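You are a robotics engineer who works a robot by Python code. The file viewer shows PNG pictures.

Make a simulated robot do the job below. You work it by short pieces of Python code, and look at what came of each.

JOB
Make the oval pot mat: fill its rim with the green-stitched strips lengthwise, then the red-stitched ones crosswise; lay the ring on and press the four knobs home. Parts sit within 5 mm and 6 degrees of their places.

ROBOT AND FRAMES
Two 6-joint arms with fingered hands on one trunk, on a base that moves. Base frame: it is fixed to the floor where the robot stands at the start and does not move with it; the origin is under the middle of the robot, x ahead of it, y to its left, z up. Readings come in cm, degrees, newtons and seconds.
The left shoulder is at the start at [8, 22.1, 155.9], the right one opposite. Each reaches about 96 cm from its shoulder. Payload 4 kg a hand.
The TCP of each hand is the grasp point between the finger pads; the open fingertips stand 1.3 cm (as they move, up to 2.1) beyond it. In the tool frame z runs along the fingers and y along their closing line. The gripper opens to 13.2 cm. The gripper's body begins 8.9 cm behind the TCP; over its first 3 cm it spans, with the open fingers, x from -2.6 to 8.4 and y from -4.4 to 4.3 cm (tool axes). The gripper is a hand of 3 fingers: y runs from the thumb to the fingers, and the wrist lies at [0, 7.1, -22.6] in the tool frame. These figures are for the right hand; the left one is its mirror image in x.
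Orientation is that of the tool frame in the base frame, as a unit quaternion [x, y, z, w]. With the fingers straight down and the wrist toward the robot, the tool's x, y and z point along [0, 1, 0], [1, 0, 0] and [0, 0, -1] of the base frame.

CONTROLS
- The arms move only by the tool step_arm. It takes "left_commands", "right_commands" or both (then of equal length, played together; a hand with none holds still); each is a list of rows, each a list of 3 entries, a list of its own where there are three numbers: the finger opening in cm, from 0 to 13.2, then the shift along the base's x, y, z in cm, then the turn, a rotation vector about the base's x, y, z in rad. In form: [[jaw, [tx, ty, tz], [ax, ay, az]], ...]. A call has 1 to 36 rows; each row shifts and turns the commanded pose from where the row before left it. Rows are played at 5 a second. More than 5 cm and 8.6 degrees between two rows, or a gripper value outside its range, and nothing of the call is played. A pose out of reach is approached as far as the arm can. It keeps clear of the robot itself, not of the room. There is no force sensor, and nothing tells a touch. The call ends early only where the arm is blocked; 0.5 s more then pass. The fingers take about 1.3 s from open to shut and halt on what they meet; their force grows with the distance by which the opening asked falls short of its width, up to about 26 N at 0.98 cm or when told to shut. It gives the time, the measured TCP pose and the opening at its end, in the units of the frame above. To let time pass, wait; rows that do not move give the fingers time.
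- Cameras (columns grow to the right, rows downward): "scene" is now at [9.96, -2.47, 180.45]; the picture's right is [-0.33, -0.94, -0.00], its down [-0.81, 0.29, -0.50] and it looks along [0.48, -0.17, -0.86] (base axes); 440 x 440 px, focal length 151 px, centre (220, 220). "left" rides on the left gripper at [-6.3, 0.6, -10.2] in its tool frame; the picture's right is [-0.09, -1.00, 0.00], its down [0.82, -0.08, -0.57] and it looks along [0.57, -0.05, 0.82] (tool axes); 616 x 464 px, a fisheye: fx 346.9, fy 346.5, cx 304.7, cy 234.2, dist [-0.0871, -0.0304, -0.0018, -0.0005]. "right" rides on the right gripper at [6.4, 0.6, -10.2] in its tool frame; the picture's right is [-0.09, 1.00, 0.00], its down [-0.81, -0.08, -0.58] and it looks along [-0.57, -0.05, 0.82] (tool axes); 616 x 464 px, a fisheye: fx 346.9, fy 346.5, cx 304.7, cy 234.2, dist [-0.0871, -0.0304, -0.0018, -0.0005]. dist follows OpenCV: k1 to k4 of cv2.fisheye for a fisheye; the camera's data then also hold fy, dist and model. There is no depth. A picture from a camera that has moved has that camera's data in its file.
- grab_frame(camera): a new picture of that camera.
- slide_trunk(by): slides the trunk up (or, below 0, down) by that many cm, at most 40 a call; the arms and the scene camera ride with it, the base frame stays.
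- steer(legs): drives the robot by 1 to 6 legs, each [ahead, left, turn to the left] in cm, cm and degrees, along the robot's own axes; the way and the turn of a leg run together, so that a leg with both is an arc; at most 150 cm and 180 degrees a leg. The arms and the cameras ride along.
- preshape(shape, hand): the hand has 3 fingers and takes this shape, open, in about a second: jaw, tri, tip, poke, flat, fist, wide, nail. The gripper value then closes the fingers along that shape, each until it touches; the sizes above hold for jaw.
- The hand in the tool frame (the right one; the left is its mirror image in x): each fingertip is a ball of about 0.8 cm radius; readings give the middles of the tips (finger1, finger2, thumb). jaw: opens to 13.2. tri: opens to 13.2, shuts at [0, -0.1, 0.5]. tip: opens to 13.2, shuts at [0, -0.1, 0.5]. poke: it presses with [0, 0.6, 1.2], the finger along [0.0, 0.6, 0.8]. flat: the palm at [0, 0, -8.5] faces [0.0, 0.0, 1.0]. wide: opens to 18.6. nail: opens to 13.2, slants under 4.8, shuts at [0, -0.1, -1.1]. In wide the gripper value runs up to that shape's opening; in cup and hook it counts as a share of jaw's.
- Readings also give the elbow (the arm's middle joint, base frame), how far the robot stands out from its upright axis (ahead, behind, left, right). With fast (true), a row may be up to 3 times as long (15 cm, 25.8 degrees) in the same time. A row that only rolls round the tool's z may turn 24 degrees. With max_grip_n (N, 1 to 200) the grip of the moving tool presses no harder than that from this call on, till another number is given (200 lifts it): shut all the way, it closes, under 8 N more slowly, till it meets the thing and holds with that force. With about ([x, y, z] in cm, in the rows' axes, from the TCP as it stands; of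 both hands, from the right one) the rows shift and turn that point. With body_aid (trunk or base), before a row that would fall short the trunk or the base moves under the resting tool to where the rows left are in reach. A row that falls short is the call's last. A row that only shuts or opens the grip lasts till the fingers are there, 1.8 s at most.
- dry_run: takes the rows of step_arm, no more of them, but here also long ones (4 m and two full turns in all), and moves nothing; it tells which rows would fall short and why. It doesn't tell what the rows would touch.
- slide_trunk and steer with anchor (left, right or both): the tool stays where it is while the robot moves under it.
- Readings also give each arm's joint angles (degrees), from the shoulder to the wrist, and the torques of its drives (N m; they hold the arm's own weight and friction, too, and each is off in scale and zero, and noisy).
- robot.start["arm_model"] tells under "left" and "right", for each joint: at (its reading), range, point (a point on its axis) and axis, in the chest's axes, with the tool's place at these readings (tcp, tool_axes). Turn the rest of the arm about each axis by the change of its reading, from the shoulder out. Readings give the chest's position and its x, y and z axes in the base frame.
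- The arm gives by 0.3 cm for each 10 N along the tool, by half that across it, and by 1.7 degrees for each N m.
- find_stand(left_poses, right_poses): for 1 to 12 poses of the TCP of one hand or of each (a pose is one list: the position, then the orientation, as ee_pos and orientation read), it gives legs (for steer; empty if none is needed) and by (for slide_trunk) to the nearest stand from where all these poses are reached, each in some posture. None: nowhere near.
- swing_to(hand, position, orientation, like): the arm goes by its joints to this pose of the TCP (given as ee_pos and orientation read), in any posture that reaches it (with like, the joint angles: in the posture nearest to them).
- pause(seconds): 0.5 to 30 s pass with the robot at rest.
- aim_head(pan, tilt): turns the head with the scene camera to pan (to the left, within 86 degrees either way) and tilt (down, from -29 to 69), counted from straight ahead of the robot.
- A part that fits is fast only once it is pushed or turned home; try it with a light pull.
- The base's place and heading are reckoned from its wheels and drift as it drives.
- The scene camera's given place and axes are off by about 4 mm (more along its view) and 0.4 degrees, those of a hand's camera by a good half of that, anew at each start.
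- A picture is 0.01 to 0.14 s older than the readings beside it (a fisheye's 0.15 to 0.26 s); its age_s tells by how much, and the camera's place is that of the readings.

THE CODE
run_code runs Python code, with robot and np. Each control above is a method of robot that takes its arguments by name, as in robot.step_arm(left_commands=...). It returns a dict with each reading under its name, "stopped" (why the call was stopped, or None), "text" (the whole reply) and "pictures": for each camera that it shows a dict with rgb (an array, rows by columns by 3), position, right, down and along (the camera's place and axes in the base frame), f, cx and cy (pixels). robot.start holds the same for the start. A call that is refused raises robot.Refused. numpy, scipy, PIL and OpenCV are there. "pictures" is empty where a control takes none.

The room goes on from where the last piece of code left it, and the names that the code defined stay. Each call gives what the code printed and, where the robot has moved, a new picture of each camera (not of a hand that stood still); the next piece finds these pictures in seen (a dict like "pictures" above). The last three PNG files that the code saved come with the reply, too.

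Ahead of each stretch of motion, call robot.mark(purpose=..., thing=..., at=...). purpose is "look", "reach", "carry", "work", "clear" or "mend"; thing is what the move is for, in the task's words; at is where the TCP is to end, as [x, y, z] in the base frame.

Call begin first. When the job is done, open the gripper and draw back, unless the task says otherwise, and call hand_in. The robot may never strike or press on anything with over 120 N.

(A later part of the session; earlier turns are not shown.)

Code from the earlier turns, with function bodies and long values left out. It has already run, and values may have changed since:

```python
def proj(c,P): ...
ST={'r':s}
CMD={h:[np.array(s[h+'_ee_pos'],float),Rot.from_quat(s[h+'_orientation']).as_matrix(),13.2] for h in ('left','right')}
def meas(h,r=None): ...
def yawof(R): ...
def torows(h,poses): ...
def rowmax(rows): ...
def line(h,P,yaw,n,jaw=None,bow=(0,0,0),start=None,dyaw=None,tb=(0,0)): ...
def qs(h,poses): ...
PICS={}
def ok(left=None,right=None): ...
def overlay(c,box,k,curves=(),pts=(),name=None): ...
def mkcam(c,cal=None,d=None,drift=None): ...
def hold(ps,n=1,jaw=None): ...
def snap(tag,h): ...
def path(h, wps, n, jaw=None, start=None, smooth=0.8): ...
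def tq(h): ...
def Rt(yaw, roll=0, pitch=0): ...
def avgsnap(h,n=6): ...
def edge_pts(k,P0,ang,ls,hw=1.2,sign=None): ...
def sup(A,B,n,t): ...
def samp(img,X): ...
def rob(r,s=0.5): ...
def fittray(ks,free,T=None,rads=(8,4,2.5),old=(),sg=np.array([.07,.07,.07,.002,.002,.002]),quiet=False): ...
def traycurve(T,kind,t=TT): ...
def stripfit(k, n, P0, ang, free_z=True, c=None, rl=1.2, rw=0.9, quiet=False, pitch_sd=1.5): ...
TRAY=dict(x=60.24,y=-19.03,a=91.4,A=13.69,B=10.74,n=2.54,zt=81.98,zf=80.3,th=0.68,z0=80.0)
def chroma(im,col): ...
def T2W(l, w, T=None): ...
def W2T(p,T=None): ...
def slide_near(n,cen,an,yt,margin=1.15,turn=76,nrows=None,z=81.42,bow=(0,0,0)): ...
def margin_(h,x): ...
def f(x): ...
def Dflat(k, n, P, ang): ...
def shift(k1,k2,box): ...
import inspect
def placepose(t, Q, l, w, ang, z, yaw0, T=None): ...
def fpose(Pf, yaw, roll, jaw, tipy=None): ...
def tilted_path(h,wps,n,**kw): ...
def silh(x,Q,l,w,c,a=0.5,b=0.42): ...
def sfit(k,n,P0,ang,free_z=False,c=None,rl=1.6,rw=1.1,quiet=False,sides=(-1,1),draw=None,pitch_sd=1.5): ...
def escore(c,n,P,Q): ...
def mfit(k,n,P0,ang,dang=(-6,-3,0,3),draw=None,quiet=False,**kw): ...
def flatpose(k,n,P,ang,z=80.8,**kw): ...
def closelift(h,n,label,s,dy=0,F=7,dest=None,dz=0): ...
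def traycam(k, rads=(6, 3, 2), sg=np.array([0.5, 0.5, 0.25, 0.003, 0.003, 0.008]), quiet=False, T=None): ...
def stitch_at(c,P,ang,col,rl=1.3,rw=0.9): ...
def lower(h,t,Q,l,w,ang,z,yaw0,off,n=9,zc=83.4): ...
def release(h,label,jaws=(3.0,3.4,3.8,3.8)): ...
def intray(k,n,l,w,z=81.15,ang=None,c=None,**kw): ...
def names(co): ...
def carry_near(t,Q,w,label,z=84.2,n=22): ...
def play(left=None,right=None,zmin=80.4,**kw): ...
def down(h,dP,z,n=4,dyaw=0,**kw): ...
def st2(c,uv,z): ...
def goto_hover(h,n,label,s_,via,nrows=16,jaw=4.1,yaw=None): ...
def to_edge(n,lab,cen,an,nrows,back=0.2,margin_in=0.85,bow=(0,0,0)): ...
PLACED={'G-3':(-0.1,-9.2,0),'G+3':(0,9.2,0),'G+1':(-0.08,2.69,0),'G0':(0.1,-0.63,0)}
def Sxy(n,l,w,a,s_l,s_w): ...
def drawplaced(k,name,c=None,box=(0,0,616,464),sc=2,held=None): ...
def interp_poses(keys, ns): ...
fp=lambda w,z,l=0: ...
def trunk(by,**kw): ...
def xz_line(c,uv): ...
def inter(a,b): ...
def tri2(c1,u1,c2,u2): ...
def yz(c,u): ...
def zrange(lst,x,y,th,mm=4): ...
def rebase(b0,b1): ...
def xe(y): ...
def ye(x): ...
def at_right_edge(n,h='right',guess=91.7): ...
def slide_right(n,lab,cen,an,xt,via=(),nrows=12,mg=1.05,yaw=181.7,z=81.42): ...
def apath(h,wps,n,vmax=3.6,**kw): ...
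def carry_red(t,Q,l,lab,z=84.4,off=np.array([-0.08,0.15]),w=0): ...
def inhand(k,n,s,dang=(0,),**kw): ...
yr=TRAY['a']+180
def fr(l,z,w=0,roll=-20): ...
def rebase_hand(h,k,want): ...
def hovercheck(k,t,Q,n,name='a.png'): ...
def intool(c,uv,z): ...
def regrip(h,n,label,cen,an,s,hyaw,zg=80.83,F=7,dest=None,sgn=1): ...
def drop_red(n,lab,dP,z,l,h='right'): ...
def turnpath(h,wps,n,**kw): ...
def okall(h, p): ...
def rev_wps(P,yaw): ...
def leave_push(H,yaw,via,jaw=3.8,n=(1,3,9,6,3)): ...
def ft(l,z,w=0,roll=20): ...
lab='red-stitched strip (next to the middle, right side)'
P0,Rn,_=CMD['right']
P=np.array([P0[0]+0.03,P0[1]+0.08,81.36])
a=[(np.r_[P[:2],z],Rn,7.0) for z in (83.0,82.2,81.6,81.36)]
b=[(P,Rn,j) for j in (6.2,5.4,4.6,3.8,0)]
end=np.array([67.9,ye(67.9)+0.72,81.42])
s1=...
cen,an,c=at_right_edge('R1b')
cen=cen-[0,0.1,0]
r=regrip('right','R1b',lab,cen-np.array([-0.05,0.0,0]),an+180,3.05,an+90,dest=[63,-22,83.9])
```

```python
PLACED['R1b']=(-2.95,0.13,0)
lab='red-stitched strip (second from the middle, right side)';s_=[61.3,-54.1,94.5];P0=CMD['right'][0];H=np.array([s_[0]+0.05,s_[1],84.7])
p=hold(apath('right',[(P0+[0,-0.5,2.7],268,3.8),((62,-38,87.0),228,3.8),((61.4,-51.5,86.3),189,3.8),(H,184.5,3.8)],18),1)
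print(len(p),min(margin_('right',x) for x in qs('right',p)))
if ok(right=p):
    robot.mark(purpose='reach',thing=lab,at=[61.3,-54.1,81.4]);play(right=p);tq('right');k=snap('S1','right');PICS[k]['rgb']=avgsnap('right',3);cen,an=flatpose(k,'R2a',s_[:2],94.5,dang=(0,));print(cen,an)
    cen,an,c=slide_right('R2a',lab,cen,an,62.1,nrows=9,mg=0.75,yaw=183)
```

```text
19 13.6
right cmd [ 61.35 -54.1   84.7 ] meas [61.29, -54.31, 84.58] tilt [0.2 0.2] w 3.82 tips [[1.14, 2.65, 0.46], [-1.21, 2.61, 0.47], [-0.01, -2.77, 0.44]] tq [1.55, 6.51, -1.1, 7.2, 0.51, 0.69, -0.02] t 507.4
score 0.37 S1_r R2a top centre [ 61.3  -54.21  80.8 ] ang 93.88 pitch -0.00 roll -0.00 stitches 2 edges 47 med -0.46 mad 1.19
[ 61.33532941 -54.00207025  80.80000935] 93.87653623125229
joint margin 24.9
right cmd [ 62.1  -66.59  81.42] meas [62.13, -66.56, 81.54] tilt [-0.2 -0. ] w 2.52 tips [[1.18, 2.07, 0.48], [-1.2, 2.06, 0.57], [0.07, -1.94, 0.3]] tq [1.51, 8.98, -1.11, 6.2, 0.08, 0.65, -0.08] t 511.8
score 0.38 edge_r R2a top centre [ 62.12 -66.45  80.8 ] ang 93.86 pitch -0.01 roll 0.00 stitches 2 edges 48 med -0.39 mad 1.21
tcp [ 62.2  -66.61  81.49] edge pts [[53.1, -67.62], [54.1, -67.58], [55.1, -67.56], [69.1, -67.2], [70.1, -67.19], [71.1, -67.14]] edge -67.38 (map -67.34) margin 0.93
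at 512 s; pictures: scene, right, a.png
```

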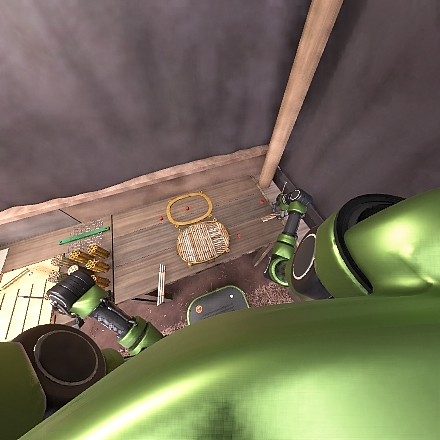

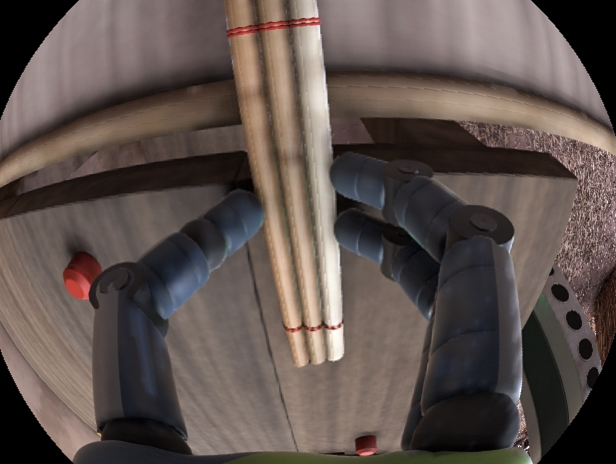

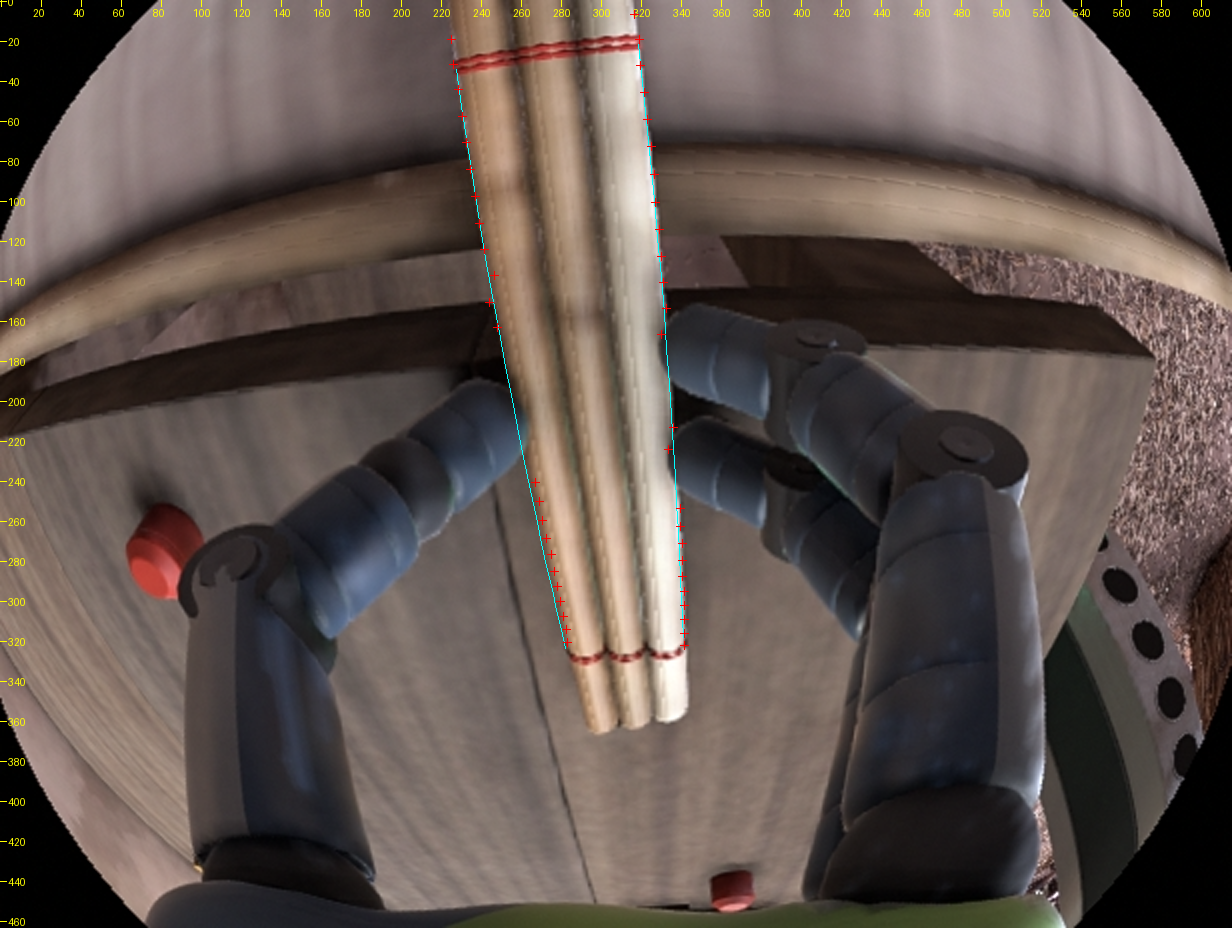

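```python
r=regrip('right','R2a',lab,cen-np.array([-0.02,-0.03,0]),an+180,3.05,an+90,dest=[63,-25,83.9])
if r is not None and abs(r[0][2]+0.1)<0.45:
    t,Q=r;k=carry_red(t,Q,-6.02,lab,z=84.6,off=np.array([0.05,-0.3]));p_,a_=hovercheck(k,t,Q,'R2a')
```

```text
right cmd [ 62.34 -69.46  80.83] meas [62.31, -69.55, 80.95] tilt [-0.2 -0.2] w 3.75 tips [[1.23, 2.71, 0.5], [-1.15, 2.69, 0.51], [0.04, -2.78, 0.4]] tq [0.9, 10.06, -1.19, 7.95, 0.53, 0.53, 0.07] t 515.2
tmp_r R2a in hand: top centre (tool) [-3.12  0.07 -0.05] yaw off 0.85 pitch -0.16 roll 0.53 stitches 2
z 80.94650378101312
right cmd [ 62.27 -69.47  80.72] meas [62.25, -69.5, 80.77] tilt [-0.2 -0.2] w 2.9 tips [[1.15, 2.24, 0.51], [-1.24, 2.2, 0.43], [-0.01, -2.13, 0.3]] tq [1.21, 10.32, -0.98, 7.76, 0.66, 0.51, 0.02] t 516.6
tmp1_r R2a in hand: top centre (tool) [-3.06  0.17 -0.15] yaw off 0.11 pitch -0.11 roll 1.96 stitches 2
right cmd [ 62.27 -69.47  81.72] meas [62.21, -69.48, 81.88] tilt [-0.2 -0.2] w 2.83 tips [[1.15, 2.24, 0.51], [-1.24, 2.2, 0.43], [-0.01, -2.13, 0.3]] tq [1.5, 10.87, -1.0, 7.85, 0.67, 0.43, 0.07] t 517.6
tmp2_r R2a in hand: top centre (tool) [-3.05  0.17 -0.16] yaw off 0.18 pitch 0.41 roll 3.29 stitches 2
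rows 22 margin 8.4
right cmd [ 63.28 -25.03  84.6 ] meas [63.15, -24.84, 84.72] tilt [0.1 0.1] w 2.84 tips [[1.24, 2.11, 0.58], [-1.24, 2.2, 0.43], [-0.01, -2.13, 0.3]] tq [1.31, 7.6, -1.02, 7.28, 0.8, 0.33, 0.02] t 522.7
held at [-5.61 -0.06] [ 63.26 -24.91  84.7 ]
hov_r d [ 0.08 -0.43 -0.21] [-0.03 -0.02  0.02] sd [0.04 0.06 0.05] n 66 mad 0.45 tcp [ 63.34 -25.34  84.49]
true l,w [-6.04  0.01] ang off 0.20 true-cmd [ 0.06 -0.31 -0.11]
at 523 s; pictures: scene, right, a.png
```

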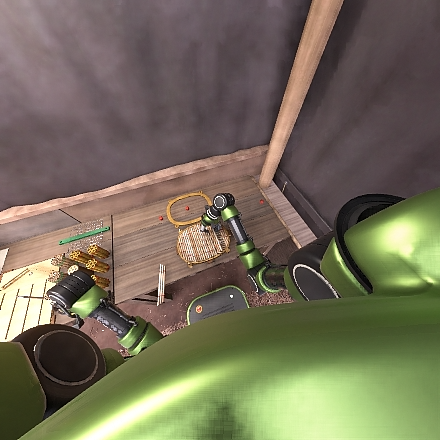

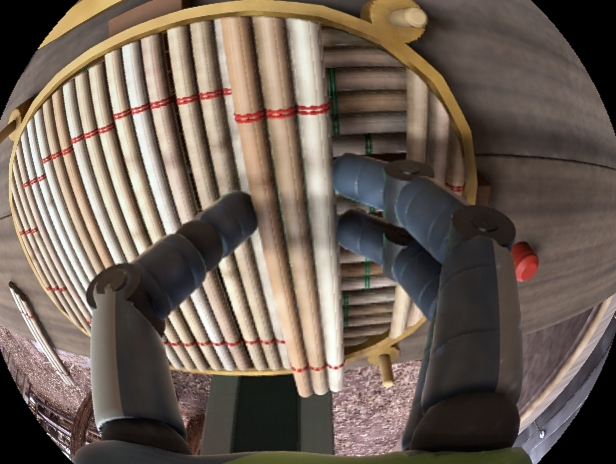

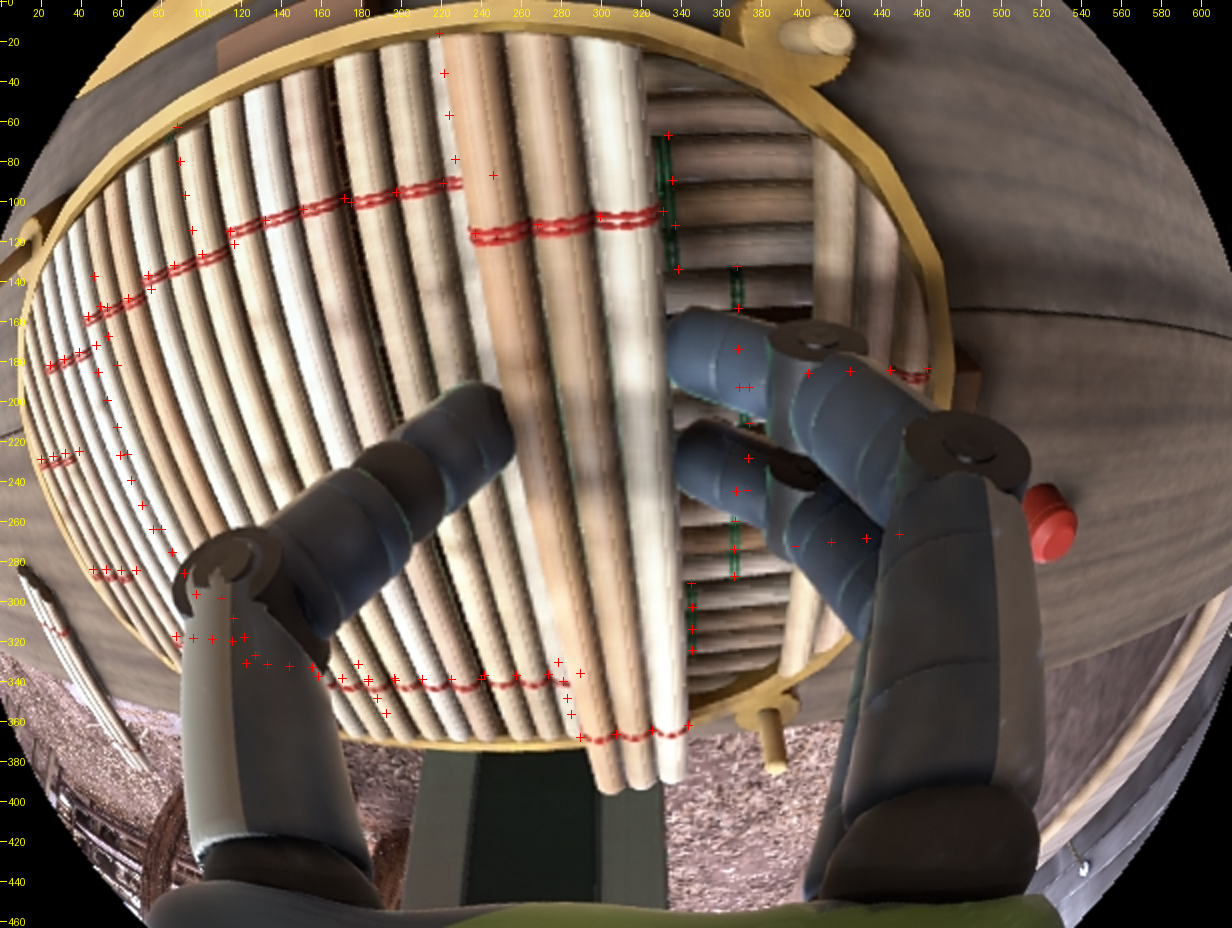

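```python
drop_red('R2a',lab,(-0.07,0.0),83.88,-6.05)
```

```text
right cmd [ 63.21 -25.03  83.88] meas [63.13, -25.02, 84.06] tilt [-0.   0.1] w 2.84 tips [[1.24, 2.11, 0.58], [-1.24, 2.2, 0.43], [-0.01, -2.13, 0.3]] tq [1.12, 7.26, -1.05, 7.38, 0.74, 0.44, 0.0] t 523.6
put_r d [ 0.05 -0.41 -0.21] [-0.02 -0.01  0.05] sd [0.04 0.07 0.04] n 84 mad 0.45 tcp [ 63.24 -25.42  83.86]
R2a l,w [-5.93  0.07] ang off -0.34 stitches 2
at 525 s; pictures: scene, right, a.png
```

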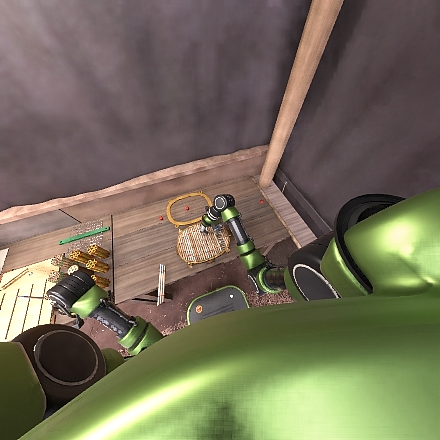

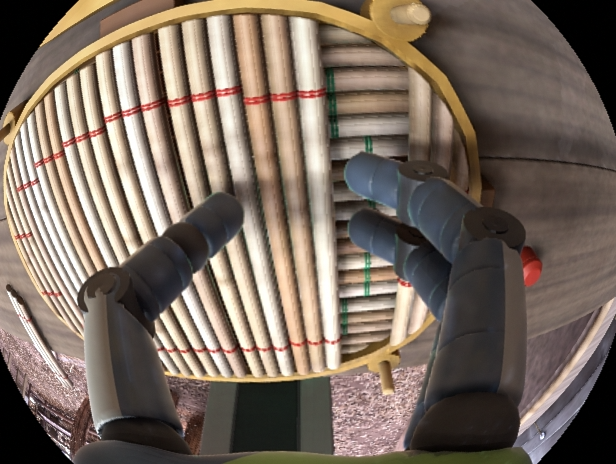

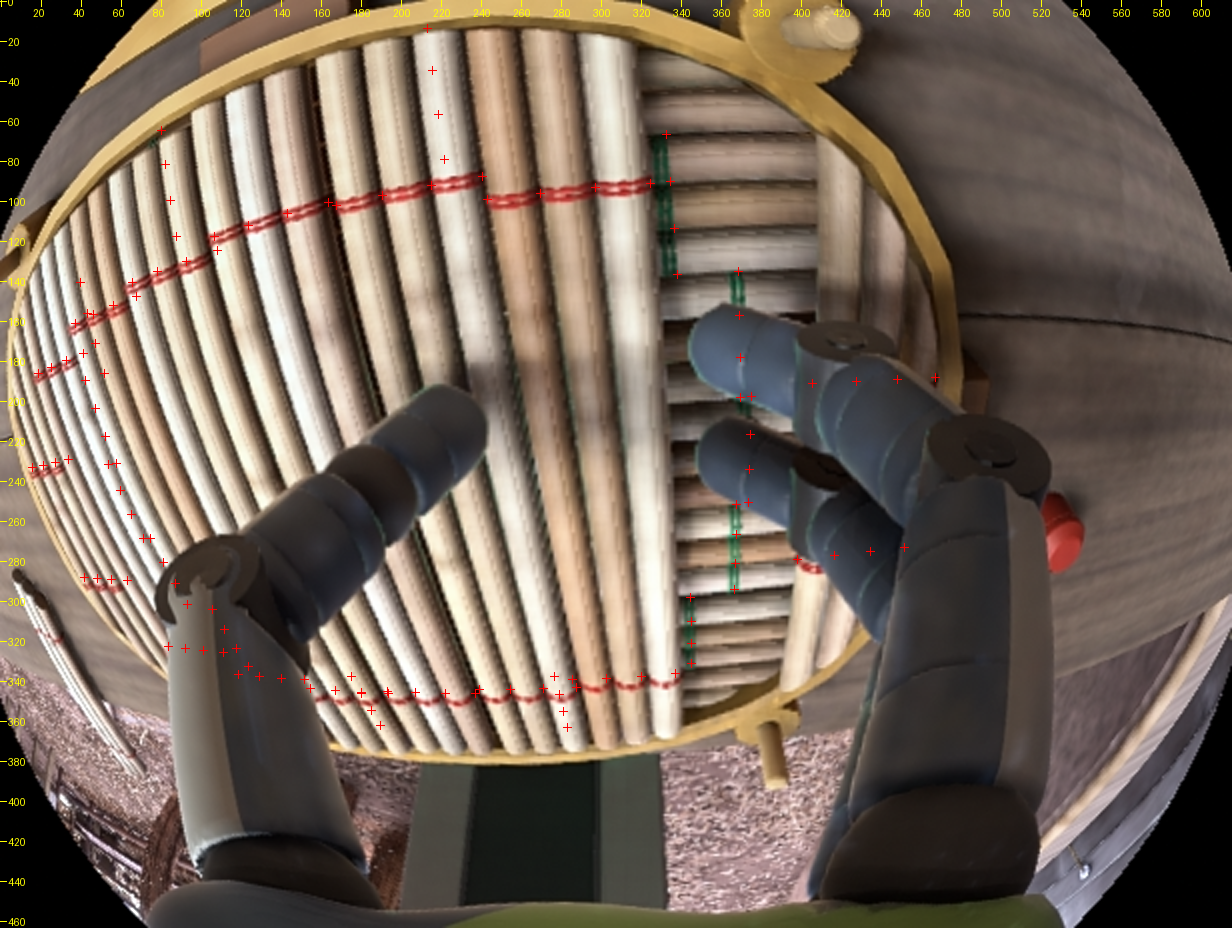

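```python
OFR=np.array([0.03,-0.6,-0.05]);P0,Rc0,_=CMD['right']
keys=[(P0,Rc0,3.8),(P0+[-0.8,0,0.6],Rt(yr,-6),3.8),fr(-8.7,83.4),fr(-8.7,82.4),fr(-8.35,82.27),fr(-7.88,82.27)]
p=hold(interp_poses(keys,[1,3,2,1,2]),1);print([x[0].round(1).tolist() for x in p],min(margin_('right',q) for q in qs('right',p)))
if ok(right=p):
    robot.mark(purpose='work',thing='red-stitched strips, pressed together',at=p[-1][0].round(1).tolist());play(right=p);tq('right')
    k=snap('S3','right');PICS[k]['rgb']=avgsnap('right',4);c=traycam(k)
    PLACED.update(R1b=(-2.8,0.13,0),R2a=(-5.8,0.07,0));drawplaced(k,'a.png',c=c)
kl=snap('S3','left');PICS[kl]['rgb']=avgsnap('left',4);sfit(kl,'R3a',(46.1,5.9,80.8),168.3)
```

```text
[[62.4, -25.0, 84.4], [61.7, -25.1, 84.6], [61.0, -25.2, 84.7], [60.4, -25.3, 84.7], [60.3, -25.3, 84.3], [60.3, -25.3, 83.9], [60.2, -25.0, 83.7], [60.2, -24.7, 83.7], [60.2, -24.5, 83.7], [60.2, -24.5, 83.7]] 11.6
right cmd [ 60.24 -24.51  83.7 ] meas [60.23, -24.48, 83.85] tilt [-0.4 19.6] w 3.97 tips [[1.22, 2.71, 0.5], [-1.16, 2.75, 0.5], [-0.01, -2.8, 0.38]] tq [1.01, 5.56, -1.0, 7.44, 1.26, 0.36, 0.05] t 527.3
S3_r d [ 0.09 -0.48 -0.21] [-0.01 -0.02 -0.01] sd [0.11 0.09 0.09] n 52 mad 0.61 tcp [ 60.3  -25.    83.62]
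S3_l R3a top centre [46.01  6.38 80.8 ] ang 167.39 pitch -0.00 roll 0.00 stitches 2 edges 51 med 0.12 mad 0.37
at 527 s; pictures: scene, right, a.png
```

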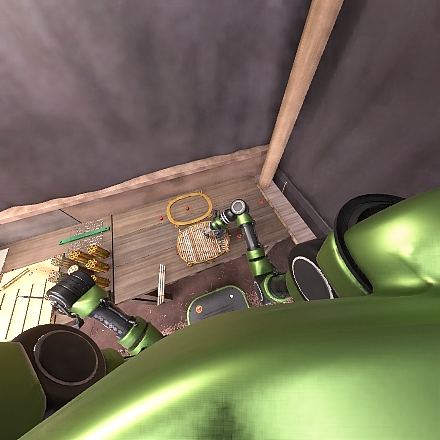

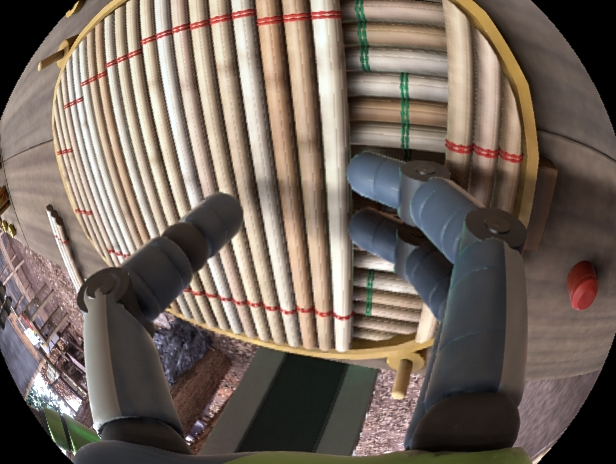

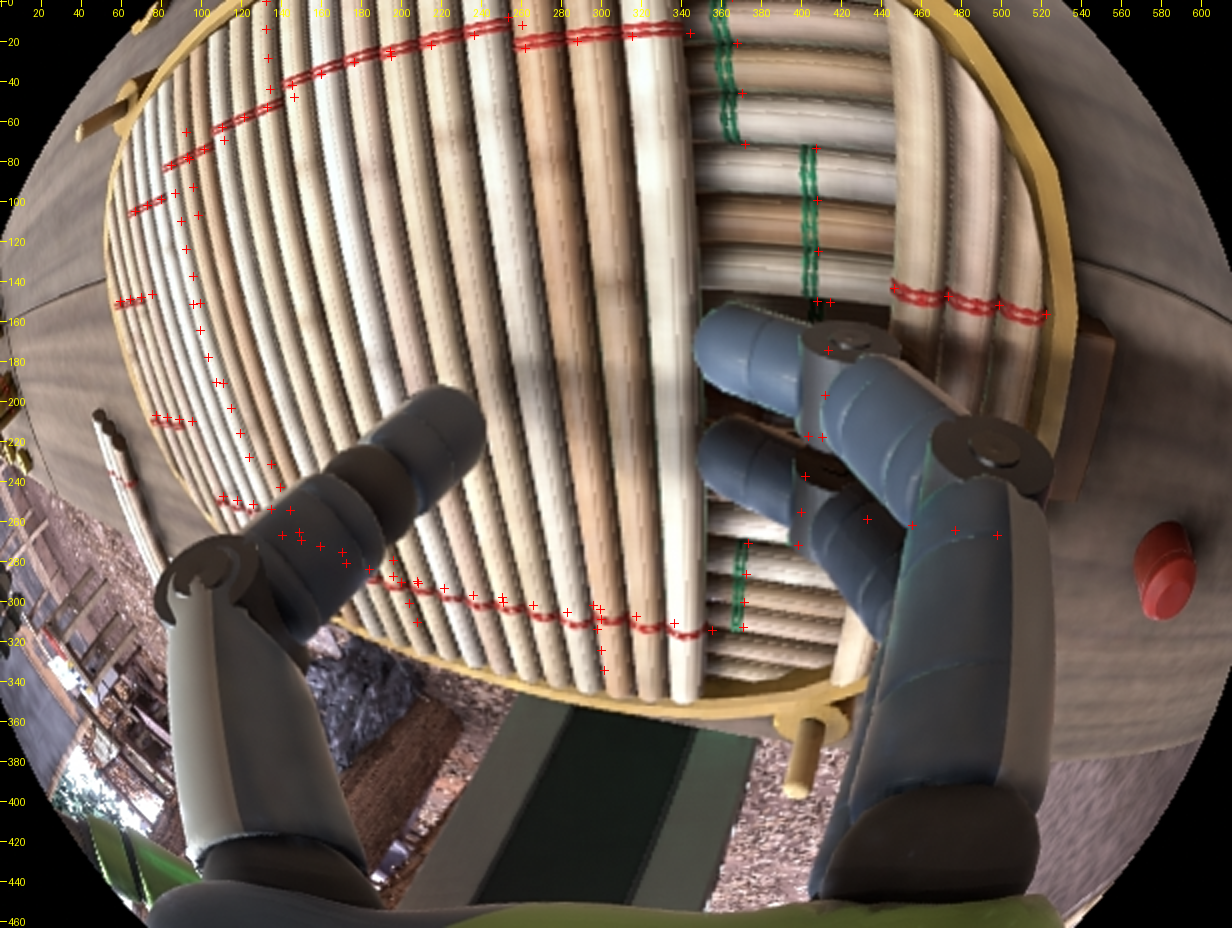

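```python
PLACED.update(R1b=(-2.72,0.15,0),R2a=(-5.72,0.1,0))
lab='last red-stitched strip';P0,Rc0,_=CMD['right'];H=np.array([44.4,6.4,86.0])
keys=[(P0,Rc0,3.8),(P0+[0,-0.4,1.0],Rc0,3.8),(P0+[-1,2,3.6],Rt(270,-12),3.8),(np.array([52,-6,88.]),Rt(264),3.8),(np.array([45.5,5,87]),Rt(259),3.8),(H,Rt(258),3.8)]
p=hold(interp_poses(keys,[1,3,7,5,2]),1);print(rowmax(torows('right',p)),min(margin_('right',q) for q in qs('right',p)))
if ok(right=p):
    robot.mark(purpose='reach',thing=lab,at=[43.1,6.7,80.8]);play(right=p);tq('right');k=snap('T1','right');PICS[k]['rgb']=avgsnap('right',4)
    cen,an=flatpose(k,'R3a',(46.05,6.1),168,dang=(0,),draw='a.png');c=mkcam(PICS[k]);print(cen,an,c['tcp'])
    print(edge_pts(k,(xe(6),6),91.3,(-9,-8,-7,7,8,9)))
```

```text
(np.float64(2.58), np.float64(2.71)) 6.7
right cmd [44.4  6.4 86. ] meas [44.29, 6.47, 85.98] tilt [ 0.2 -0. ] w 3.97 tips [[1.22, 2.71, 0.5], [-1.16, 2.75, 0.5], [-0.01, -2.8, 0.38]] tq [1.14, 9.17, -1.1, 7.31, 0.39, 0.62, 0.0] t 531.4
score 0.25 T1_r R3a top centre [45.93  6.32 80.8 ] ang 167.76 pitch -0.00 roll 0.00 stitches 2 edges 39 med 0.09 mad 0.35
[46.0187491   6.32889983 80.80011704] 167.75594940746132 [44.312924    6.39010191 85.99173427]
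[[45.18, -2.99], [45.15, -1.99], [45.13, -0.99], [43.8, 12.98], [44.6, 14.0], [44.57, 15.0]]
at 531 s; pictures: scene, right, a.png
```

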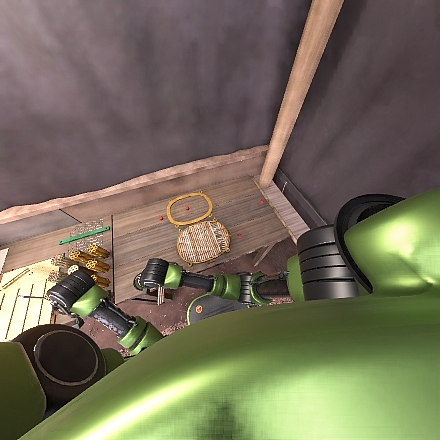

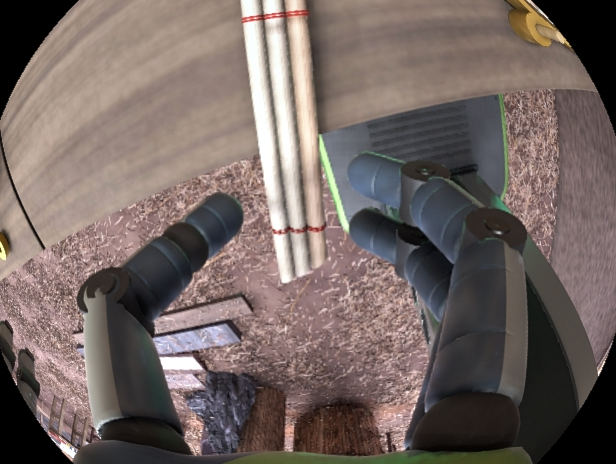

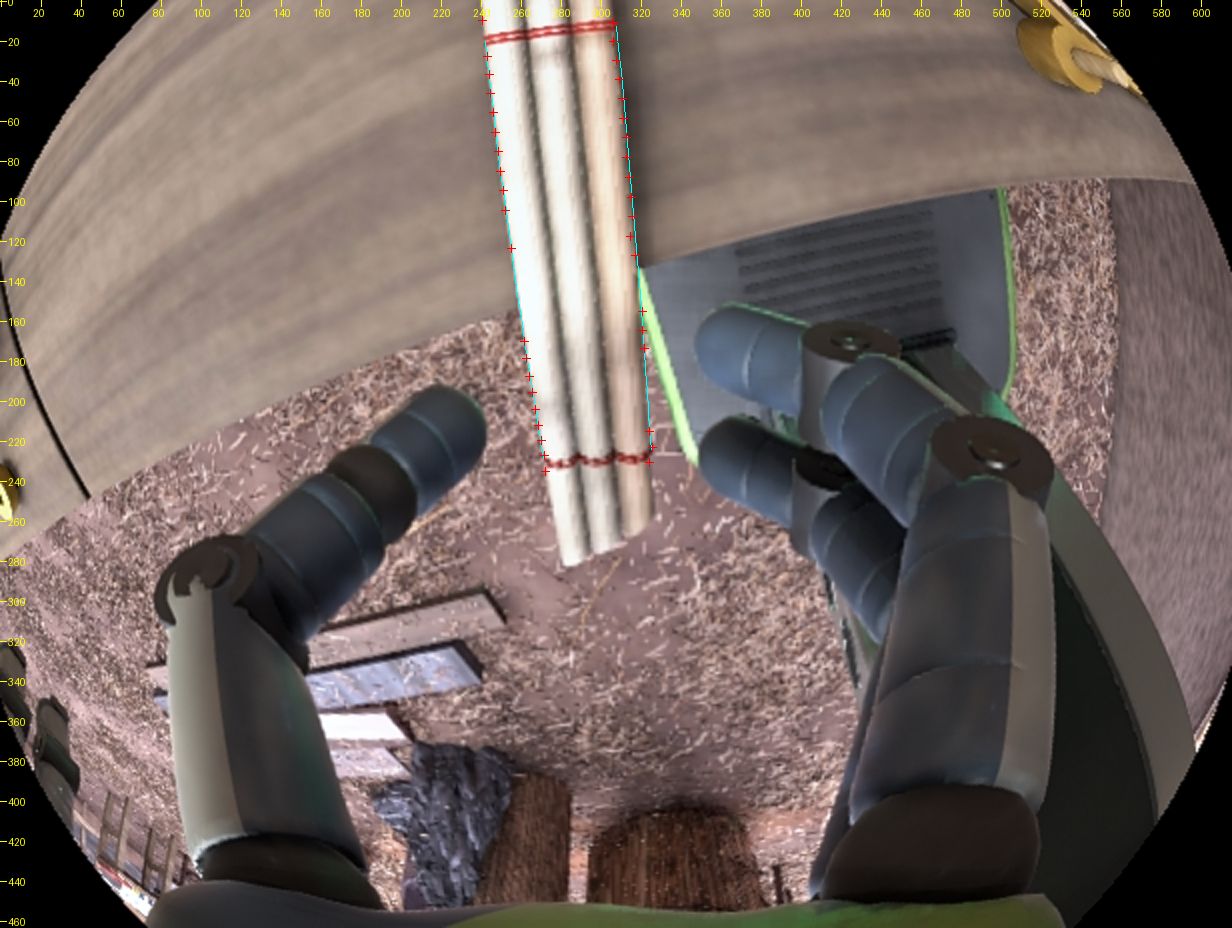

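```python
u=np.array([np.cos(np.radians(an)),np.sin(np.radians(an)),0]);G_=np.r_[cen[:2],0]+2.9*u;G_[2]=80.84
p=hold(path('right',[((*G_[:2],83.2),an+90,3.8),(G_,an+90,3.8)],7,smooth=0.5),1)
def inhand_fixed(k,n,x,z=-0.1,**kw):
    c=mkcam(PICS[k]);P0=c['tcp']+c['R']@[x,0,z];d=c['R'][:,0];ang=np.degrees(np.arctan2(d[1],d[0]))
    r=mfit(k,n,P0,ang,dang=(-2,0,2),quiet=True,rl=1.2,rw=0.9,**kw);t=c['R'].T@(r[0]-c['tcp']);Q=c['R'].T@r[1]
    print(k,n,'in hand',t.round(2),'yaw off %.2f'%np.degrees(np.arctan2(Q[1,0],Q[0,0])),'stitches',r[3]);return t,Q
if ok(right=p):
    play(right=p,max_grip_n=7);tq('right');k=snap('tmp','right');t,Q=inhand_fixed(k,'R3a',2.9,0.0);zm=(mkcam(PICS[k])['tcp'][2]+meas('right')[0][2])/2;print(zm)
    if abs(t[1])<0.35 and abs(t[0]-2.9)<0.6 and abs(zm-80.84)<0.2:
        R=CMD['right'][1];P=CMD['right'][0]+R@[0,t[1],0]+[0,0,(80.84-zm) if abs(80.84-zm)>0.08 else 0]
        play(right=[(P,R,3.45),(P,R,3.1),(P,R,2.75),(P,R,0)]);tq('right');k=snap('tmp1','right');inhand_fixed(k,'R3a',2.9)
        if ST['r']['right_width']>2.4:
            robot.mark(purpose='carry',thing=lab,at=[57.4,-28,83.9]);play(right=[(P+[0,0,z],R,0) for z in (0.25,0.65,1.0,1.0)]);tq('right');k=snap('tmp2','right');PICS[k]['rgb']=avgsnap('right',4);t,Q=inhand_fixed(k,'R3a',2.9,draw='a.png')
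```

```text
right cmd [43.18  6.94 80.84] meas [43.1, 6.93, 80.74] tilt [ 0.1 -0.1] w 3.97 tips [[1.22, 2.71, 0.5], [-1.16, 2.75, 0.5], [-0.01, -2.8, 0.38]] tq [0.92, 8.08, -1.13, 7.58, 0.18, 0.75, 0.06] t 533.1
tmp_r R3a in hand [ 3.03 -0.01  0.  ] yaw off 0.34 stitches 1
80.72772656075963
right cmd [43.19  6.96 80.95] meas [43.01, 6.94, 81.05] tilt [ 0.2 -0.1] w 2.8 tips [[1.2, 2.12, 0.49], [-1.24, 2.05, 0.5], [0.1, -2.11, 0.26]] tq [1.15, 8.66, -1.09, 7.81, 0.29, 0.66, 0.02] t 535.0
tmp1_r R3a in hand [ 3.11  0.05 -0.1 ] yaw off -0.93 stitches 1
right cmd [43.19  6.96 81.95] meas [43.07, 7.15, 82.02] tilt [ 0.2 -0.1] w 2.8 tips [[1.2, 2.12, 0.49], [-1.24, 2.05, 0.5], [0.1, -2.11, 0.26]] tq [1.51, 8.8, -1.12, 8.08, 0.34, 0.61, 0.02] t 536.1
tmp2_r R3a in hand [ 3.13  0.04 -0.1 ] yaw off -0.71 stitches 1
at 536 s; pictures: scene, right, a.png
```

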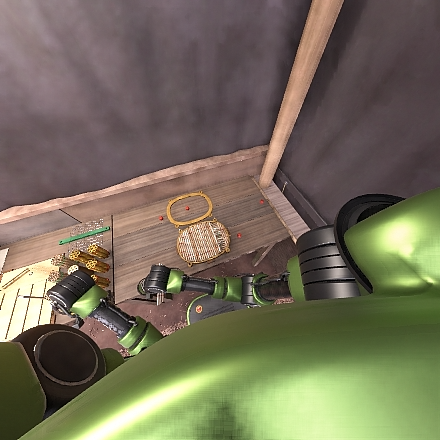

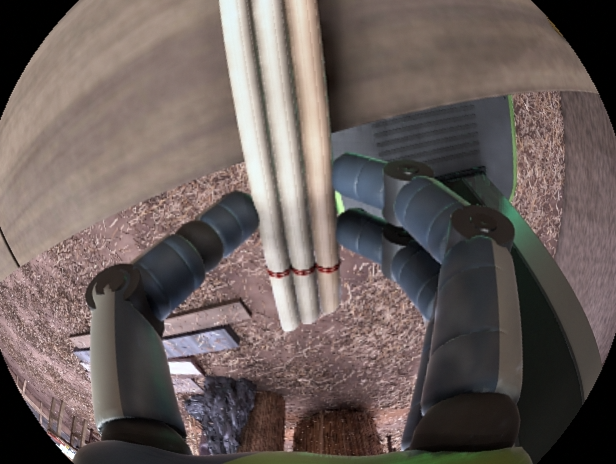

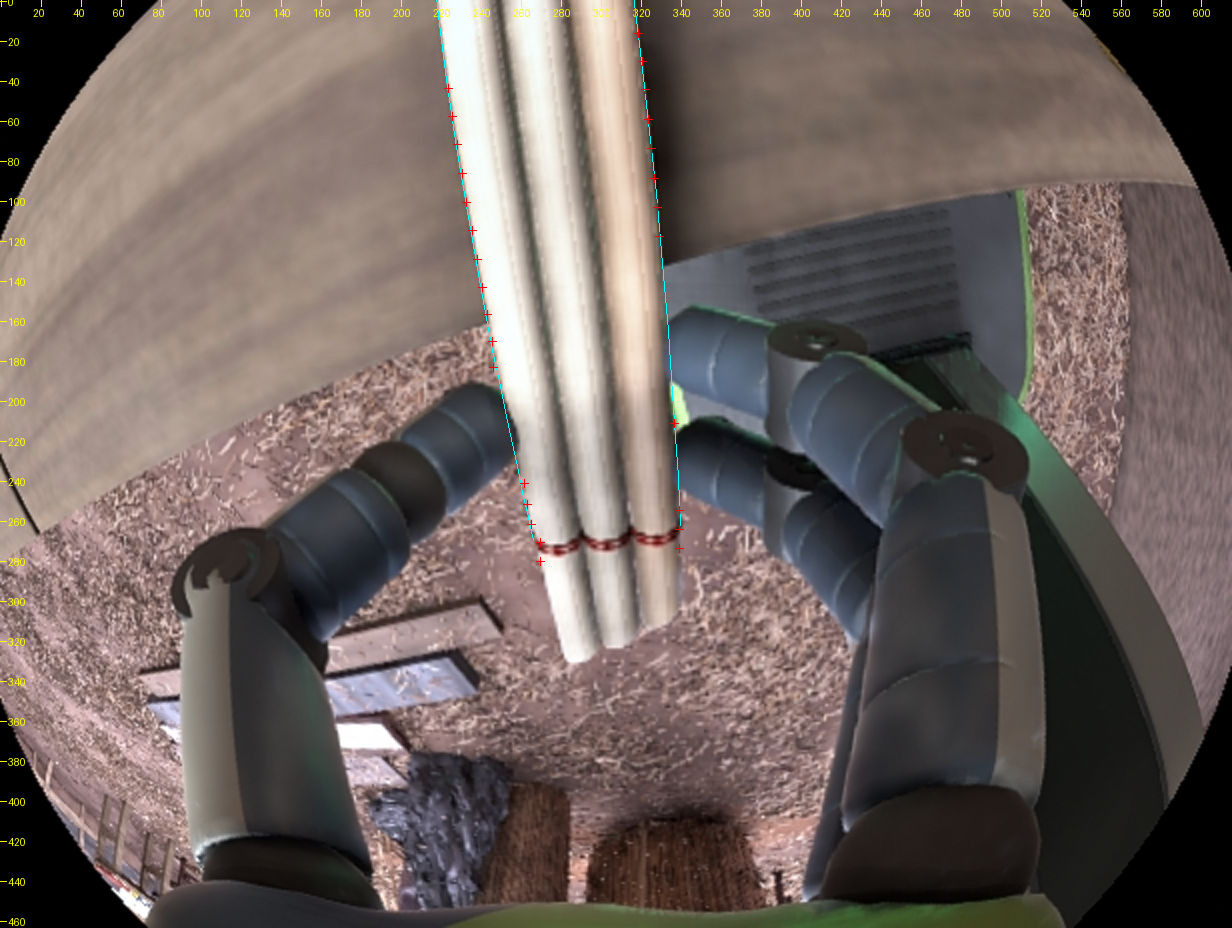

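```python
t[0]=3.06
P,yaw=placepose(t,Q,-8.9,0,TRAY['a']-90,84.6,271.5);P[:2]-=[0.05,-0.33];P0=CMD['right'][0];y0=yawof(CMD['right'][1])%360
p=hold(apath('right',[(P0+[0.4,-0.4,2.4],y0+1,0),((49,-4,86.9),264,0),(P+[-0.3,3.5,1.7],yaw-1,0),(P,yaw,0)],20),1)
print(len(p),yaw,min(margin_('right',x) for x in qs('right',p)))
if ok(right=p):
    play(right=p);tq('right')
    k=snap('hov','right');PICS[k]['rgb']=avgsnap('right',4);p_,a_=hovercheck(k,t,Q,'R3a')
```

```text
21 270.793860907065 6.3
right cmd [ 57.24 -28.12  84.6 ] meas [57.18, -28.16, 84.79] tilt [-0.1 -0. ] w 2.7 tips [[1.2, 2.12, 0.49], [-1.24, 2.05, 0.5], [-0.01, -2.21, 0.4]] tq [1.43, 5.27, -1.11, 6.74, 0.86, 0.24, 0.03] t 540.6
hov_r d [ 0.09 -0.26 -0.1 ] [-0.01  0.01 -0.01] sd [0.19 0.08 0.19] n 48 mad 0.72 tcp [ 57.23 -28.45  84.6 ]
true l,w [-8.9  -0.06] ang off 0.14 true-cmd [-0.01 -0.34  0.  ]
at 541 s; pictures: scene, right, a.png
```

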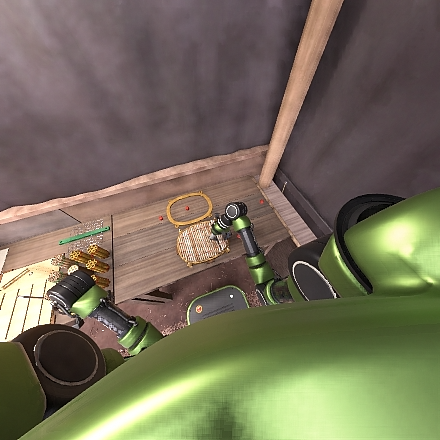

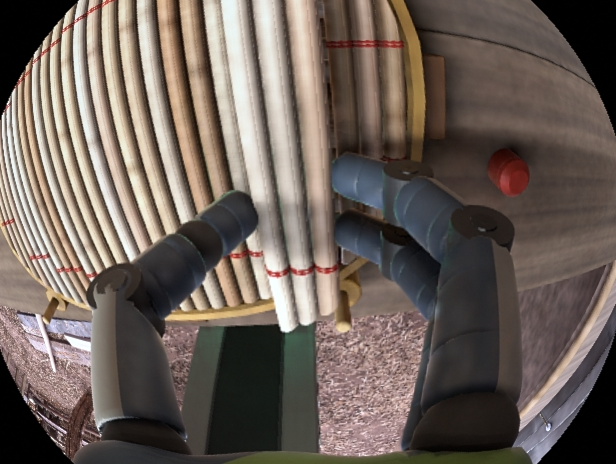

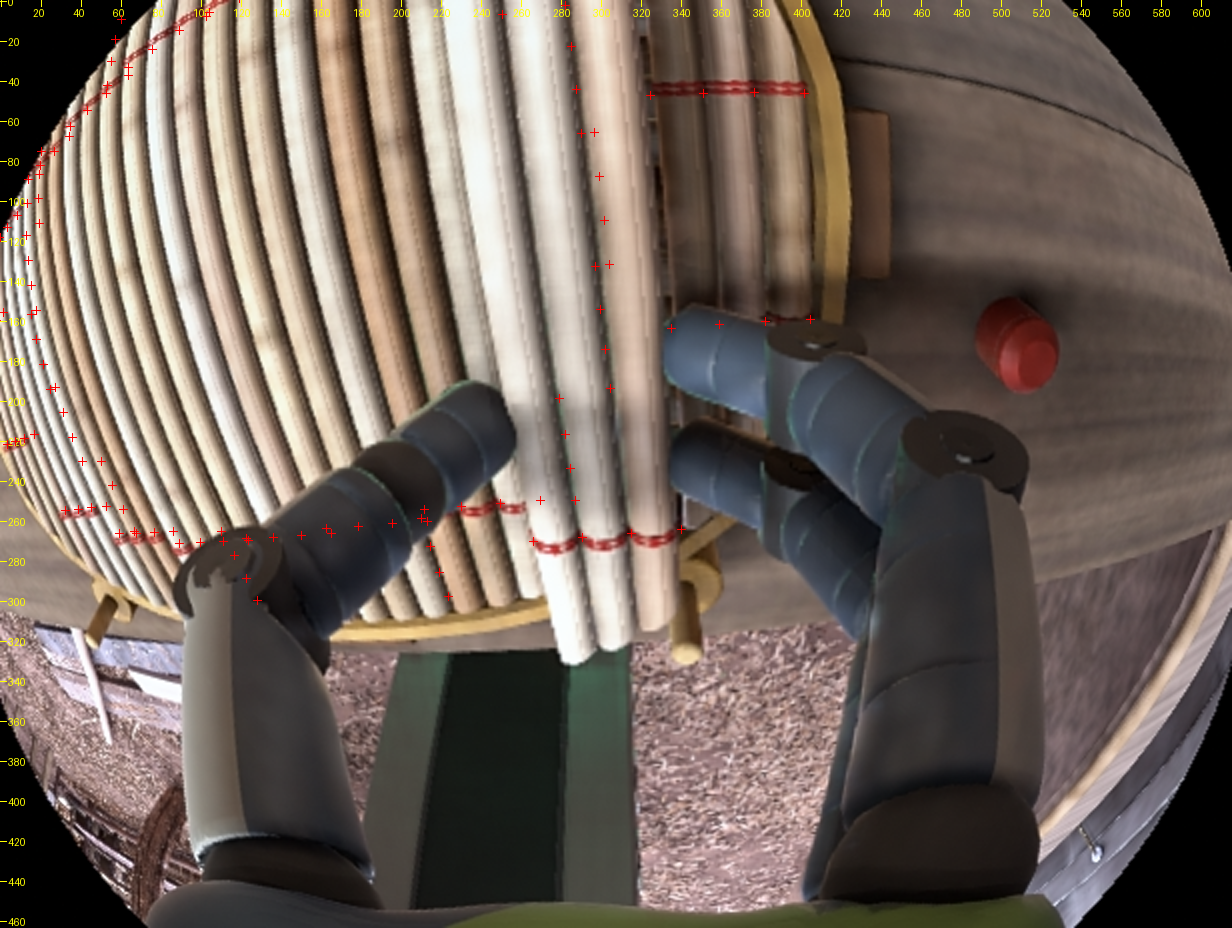

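```python
drop_red('R3a',lab,(0.12,0.0),83.85,-8.9)
```

```text
right cmd [ 57.36 -28.12  83.85] meas [57.33, -28.04, 83.93] tilt [0. 0.] w 2.7 tips [[1.2, 2.12, 0.49], [-1.24, 2.05, 0.5], [-0.01, -2.21, 0.4]] tq [1.25, 4.59, -1.04, 6.96, 0.69, 0.4, 0.01] t 541.6
put_r d [ 0.11 -0.49 -0.06] [-0.01  0.01 -0.08] sd [0.17 0.07 0.16] n 50 mad 0.73 tcp [ 57.47 -28.61  83.79]
R3a l,w [-8.96 -0.08] ang off 0.07 stitches 1
at 543 s; pictures: scene, right, a.png
```

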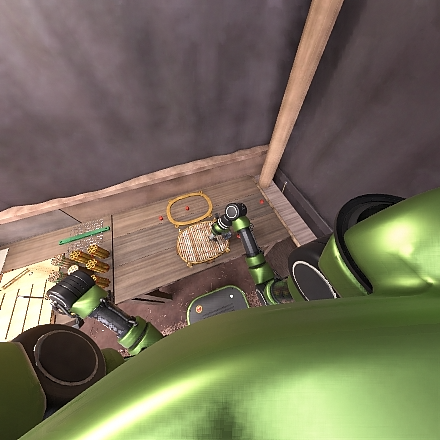

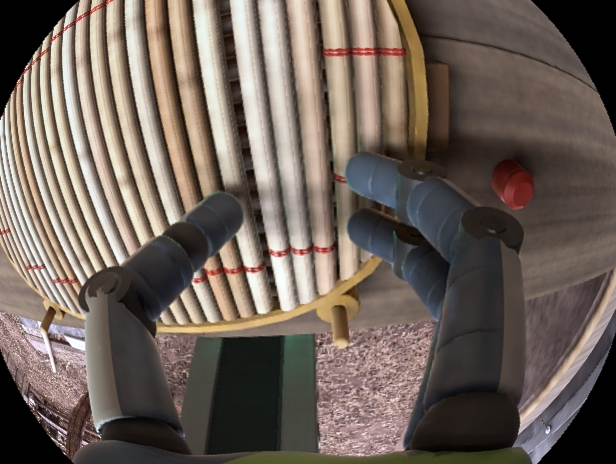

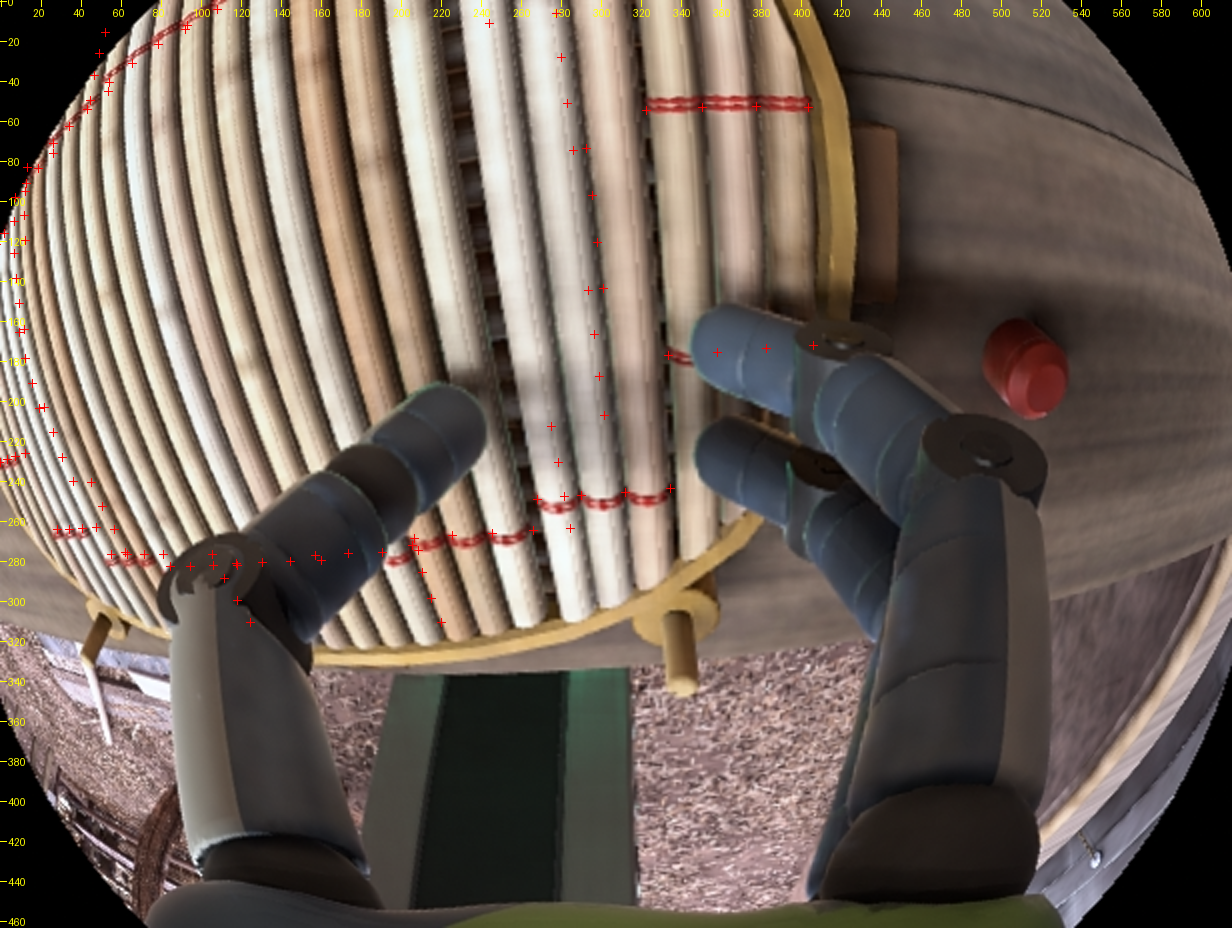

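```python
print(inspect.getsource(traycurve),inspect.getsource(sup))
RING=dict(x=85.1,y=-17.4,a=91.0,A=12.3,B=9.3,n=2.56,zt=80.9,zf=80.0,th=2.05,z0=80.0)
def showring(k,T,name,box=(0,0,616,464),sc=2,c=None):
    c=c or mkcam(PICS[k]);cu=[]
    for kind in ('it','ot','ob'):
        uv=proj(c,traycurve(T,kind)[0]);uv=uv[uv[:,0]>-5000];cu.append(list(uv))
    overlay(c,box,sc,curves=cu,name=name)
showring('J1_r',RING,'a.png',box=(90,200,330,400),sc=5);showring('N1_r',RING,'b.png',box=(0,0,300,380),sc=3)
```

```text
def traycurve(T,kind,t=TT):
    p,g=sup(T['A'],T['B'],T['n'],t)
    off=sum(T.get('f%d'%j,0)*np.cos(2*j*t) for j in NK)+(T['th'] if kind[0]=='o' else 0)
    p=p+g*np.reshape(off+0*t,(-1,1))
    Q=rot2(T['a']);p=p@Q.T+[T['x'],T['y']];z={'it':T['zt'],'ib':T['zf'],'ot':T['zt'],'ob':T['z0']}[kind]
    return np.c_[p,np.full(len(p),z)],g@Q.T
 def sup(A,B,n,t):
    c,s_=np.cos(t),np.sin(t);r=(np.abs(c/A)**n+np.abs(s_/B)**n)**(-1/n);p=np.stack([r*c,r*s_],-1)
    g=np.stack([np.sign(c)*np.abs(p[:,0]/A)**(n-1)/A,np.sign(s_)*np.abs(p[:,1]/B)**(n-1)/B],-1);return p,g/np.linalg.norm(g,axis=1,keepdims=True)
at 543 s; pictures: a.png, b.png
```

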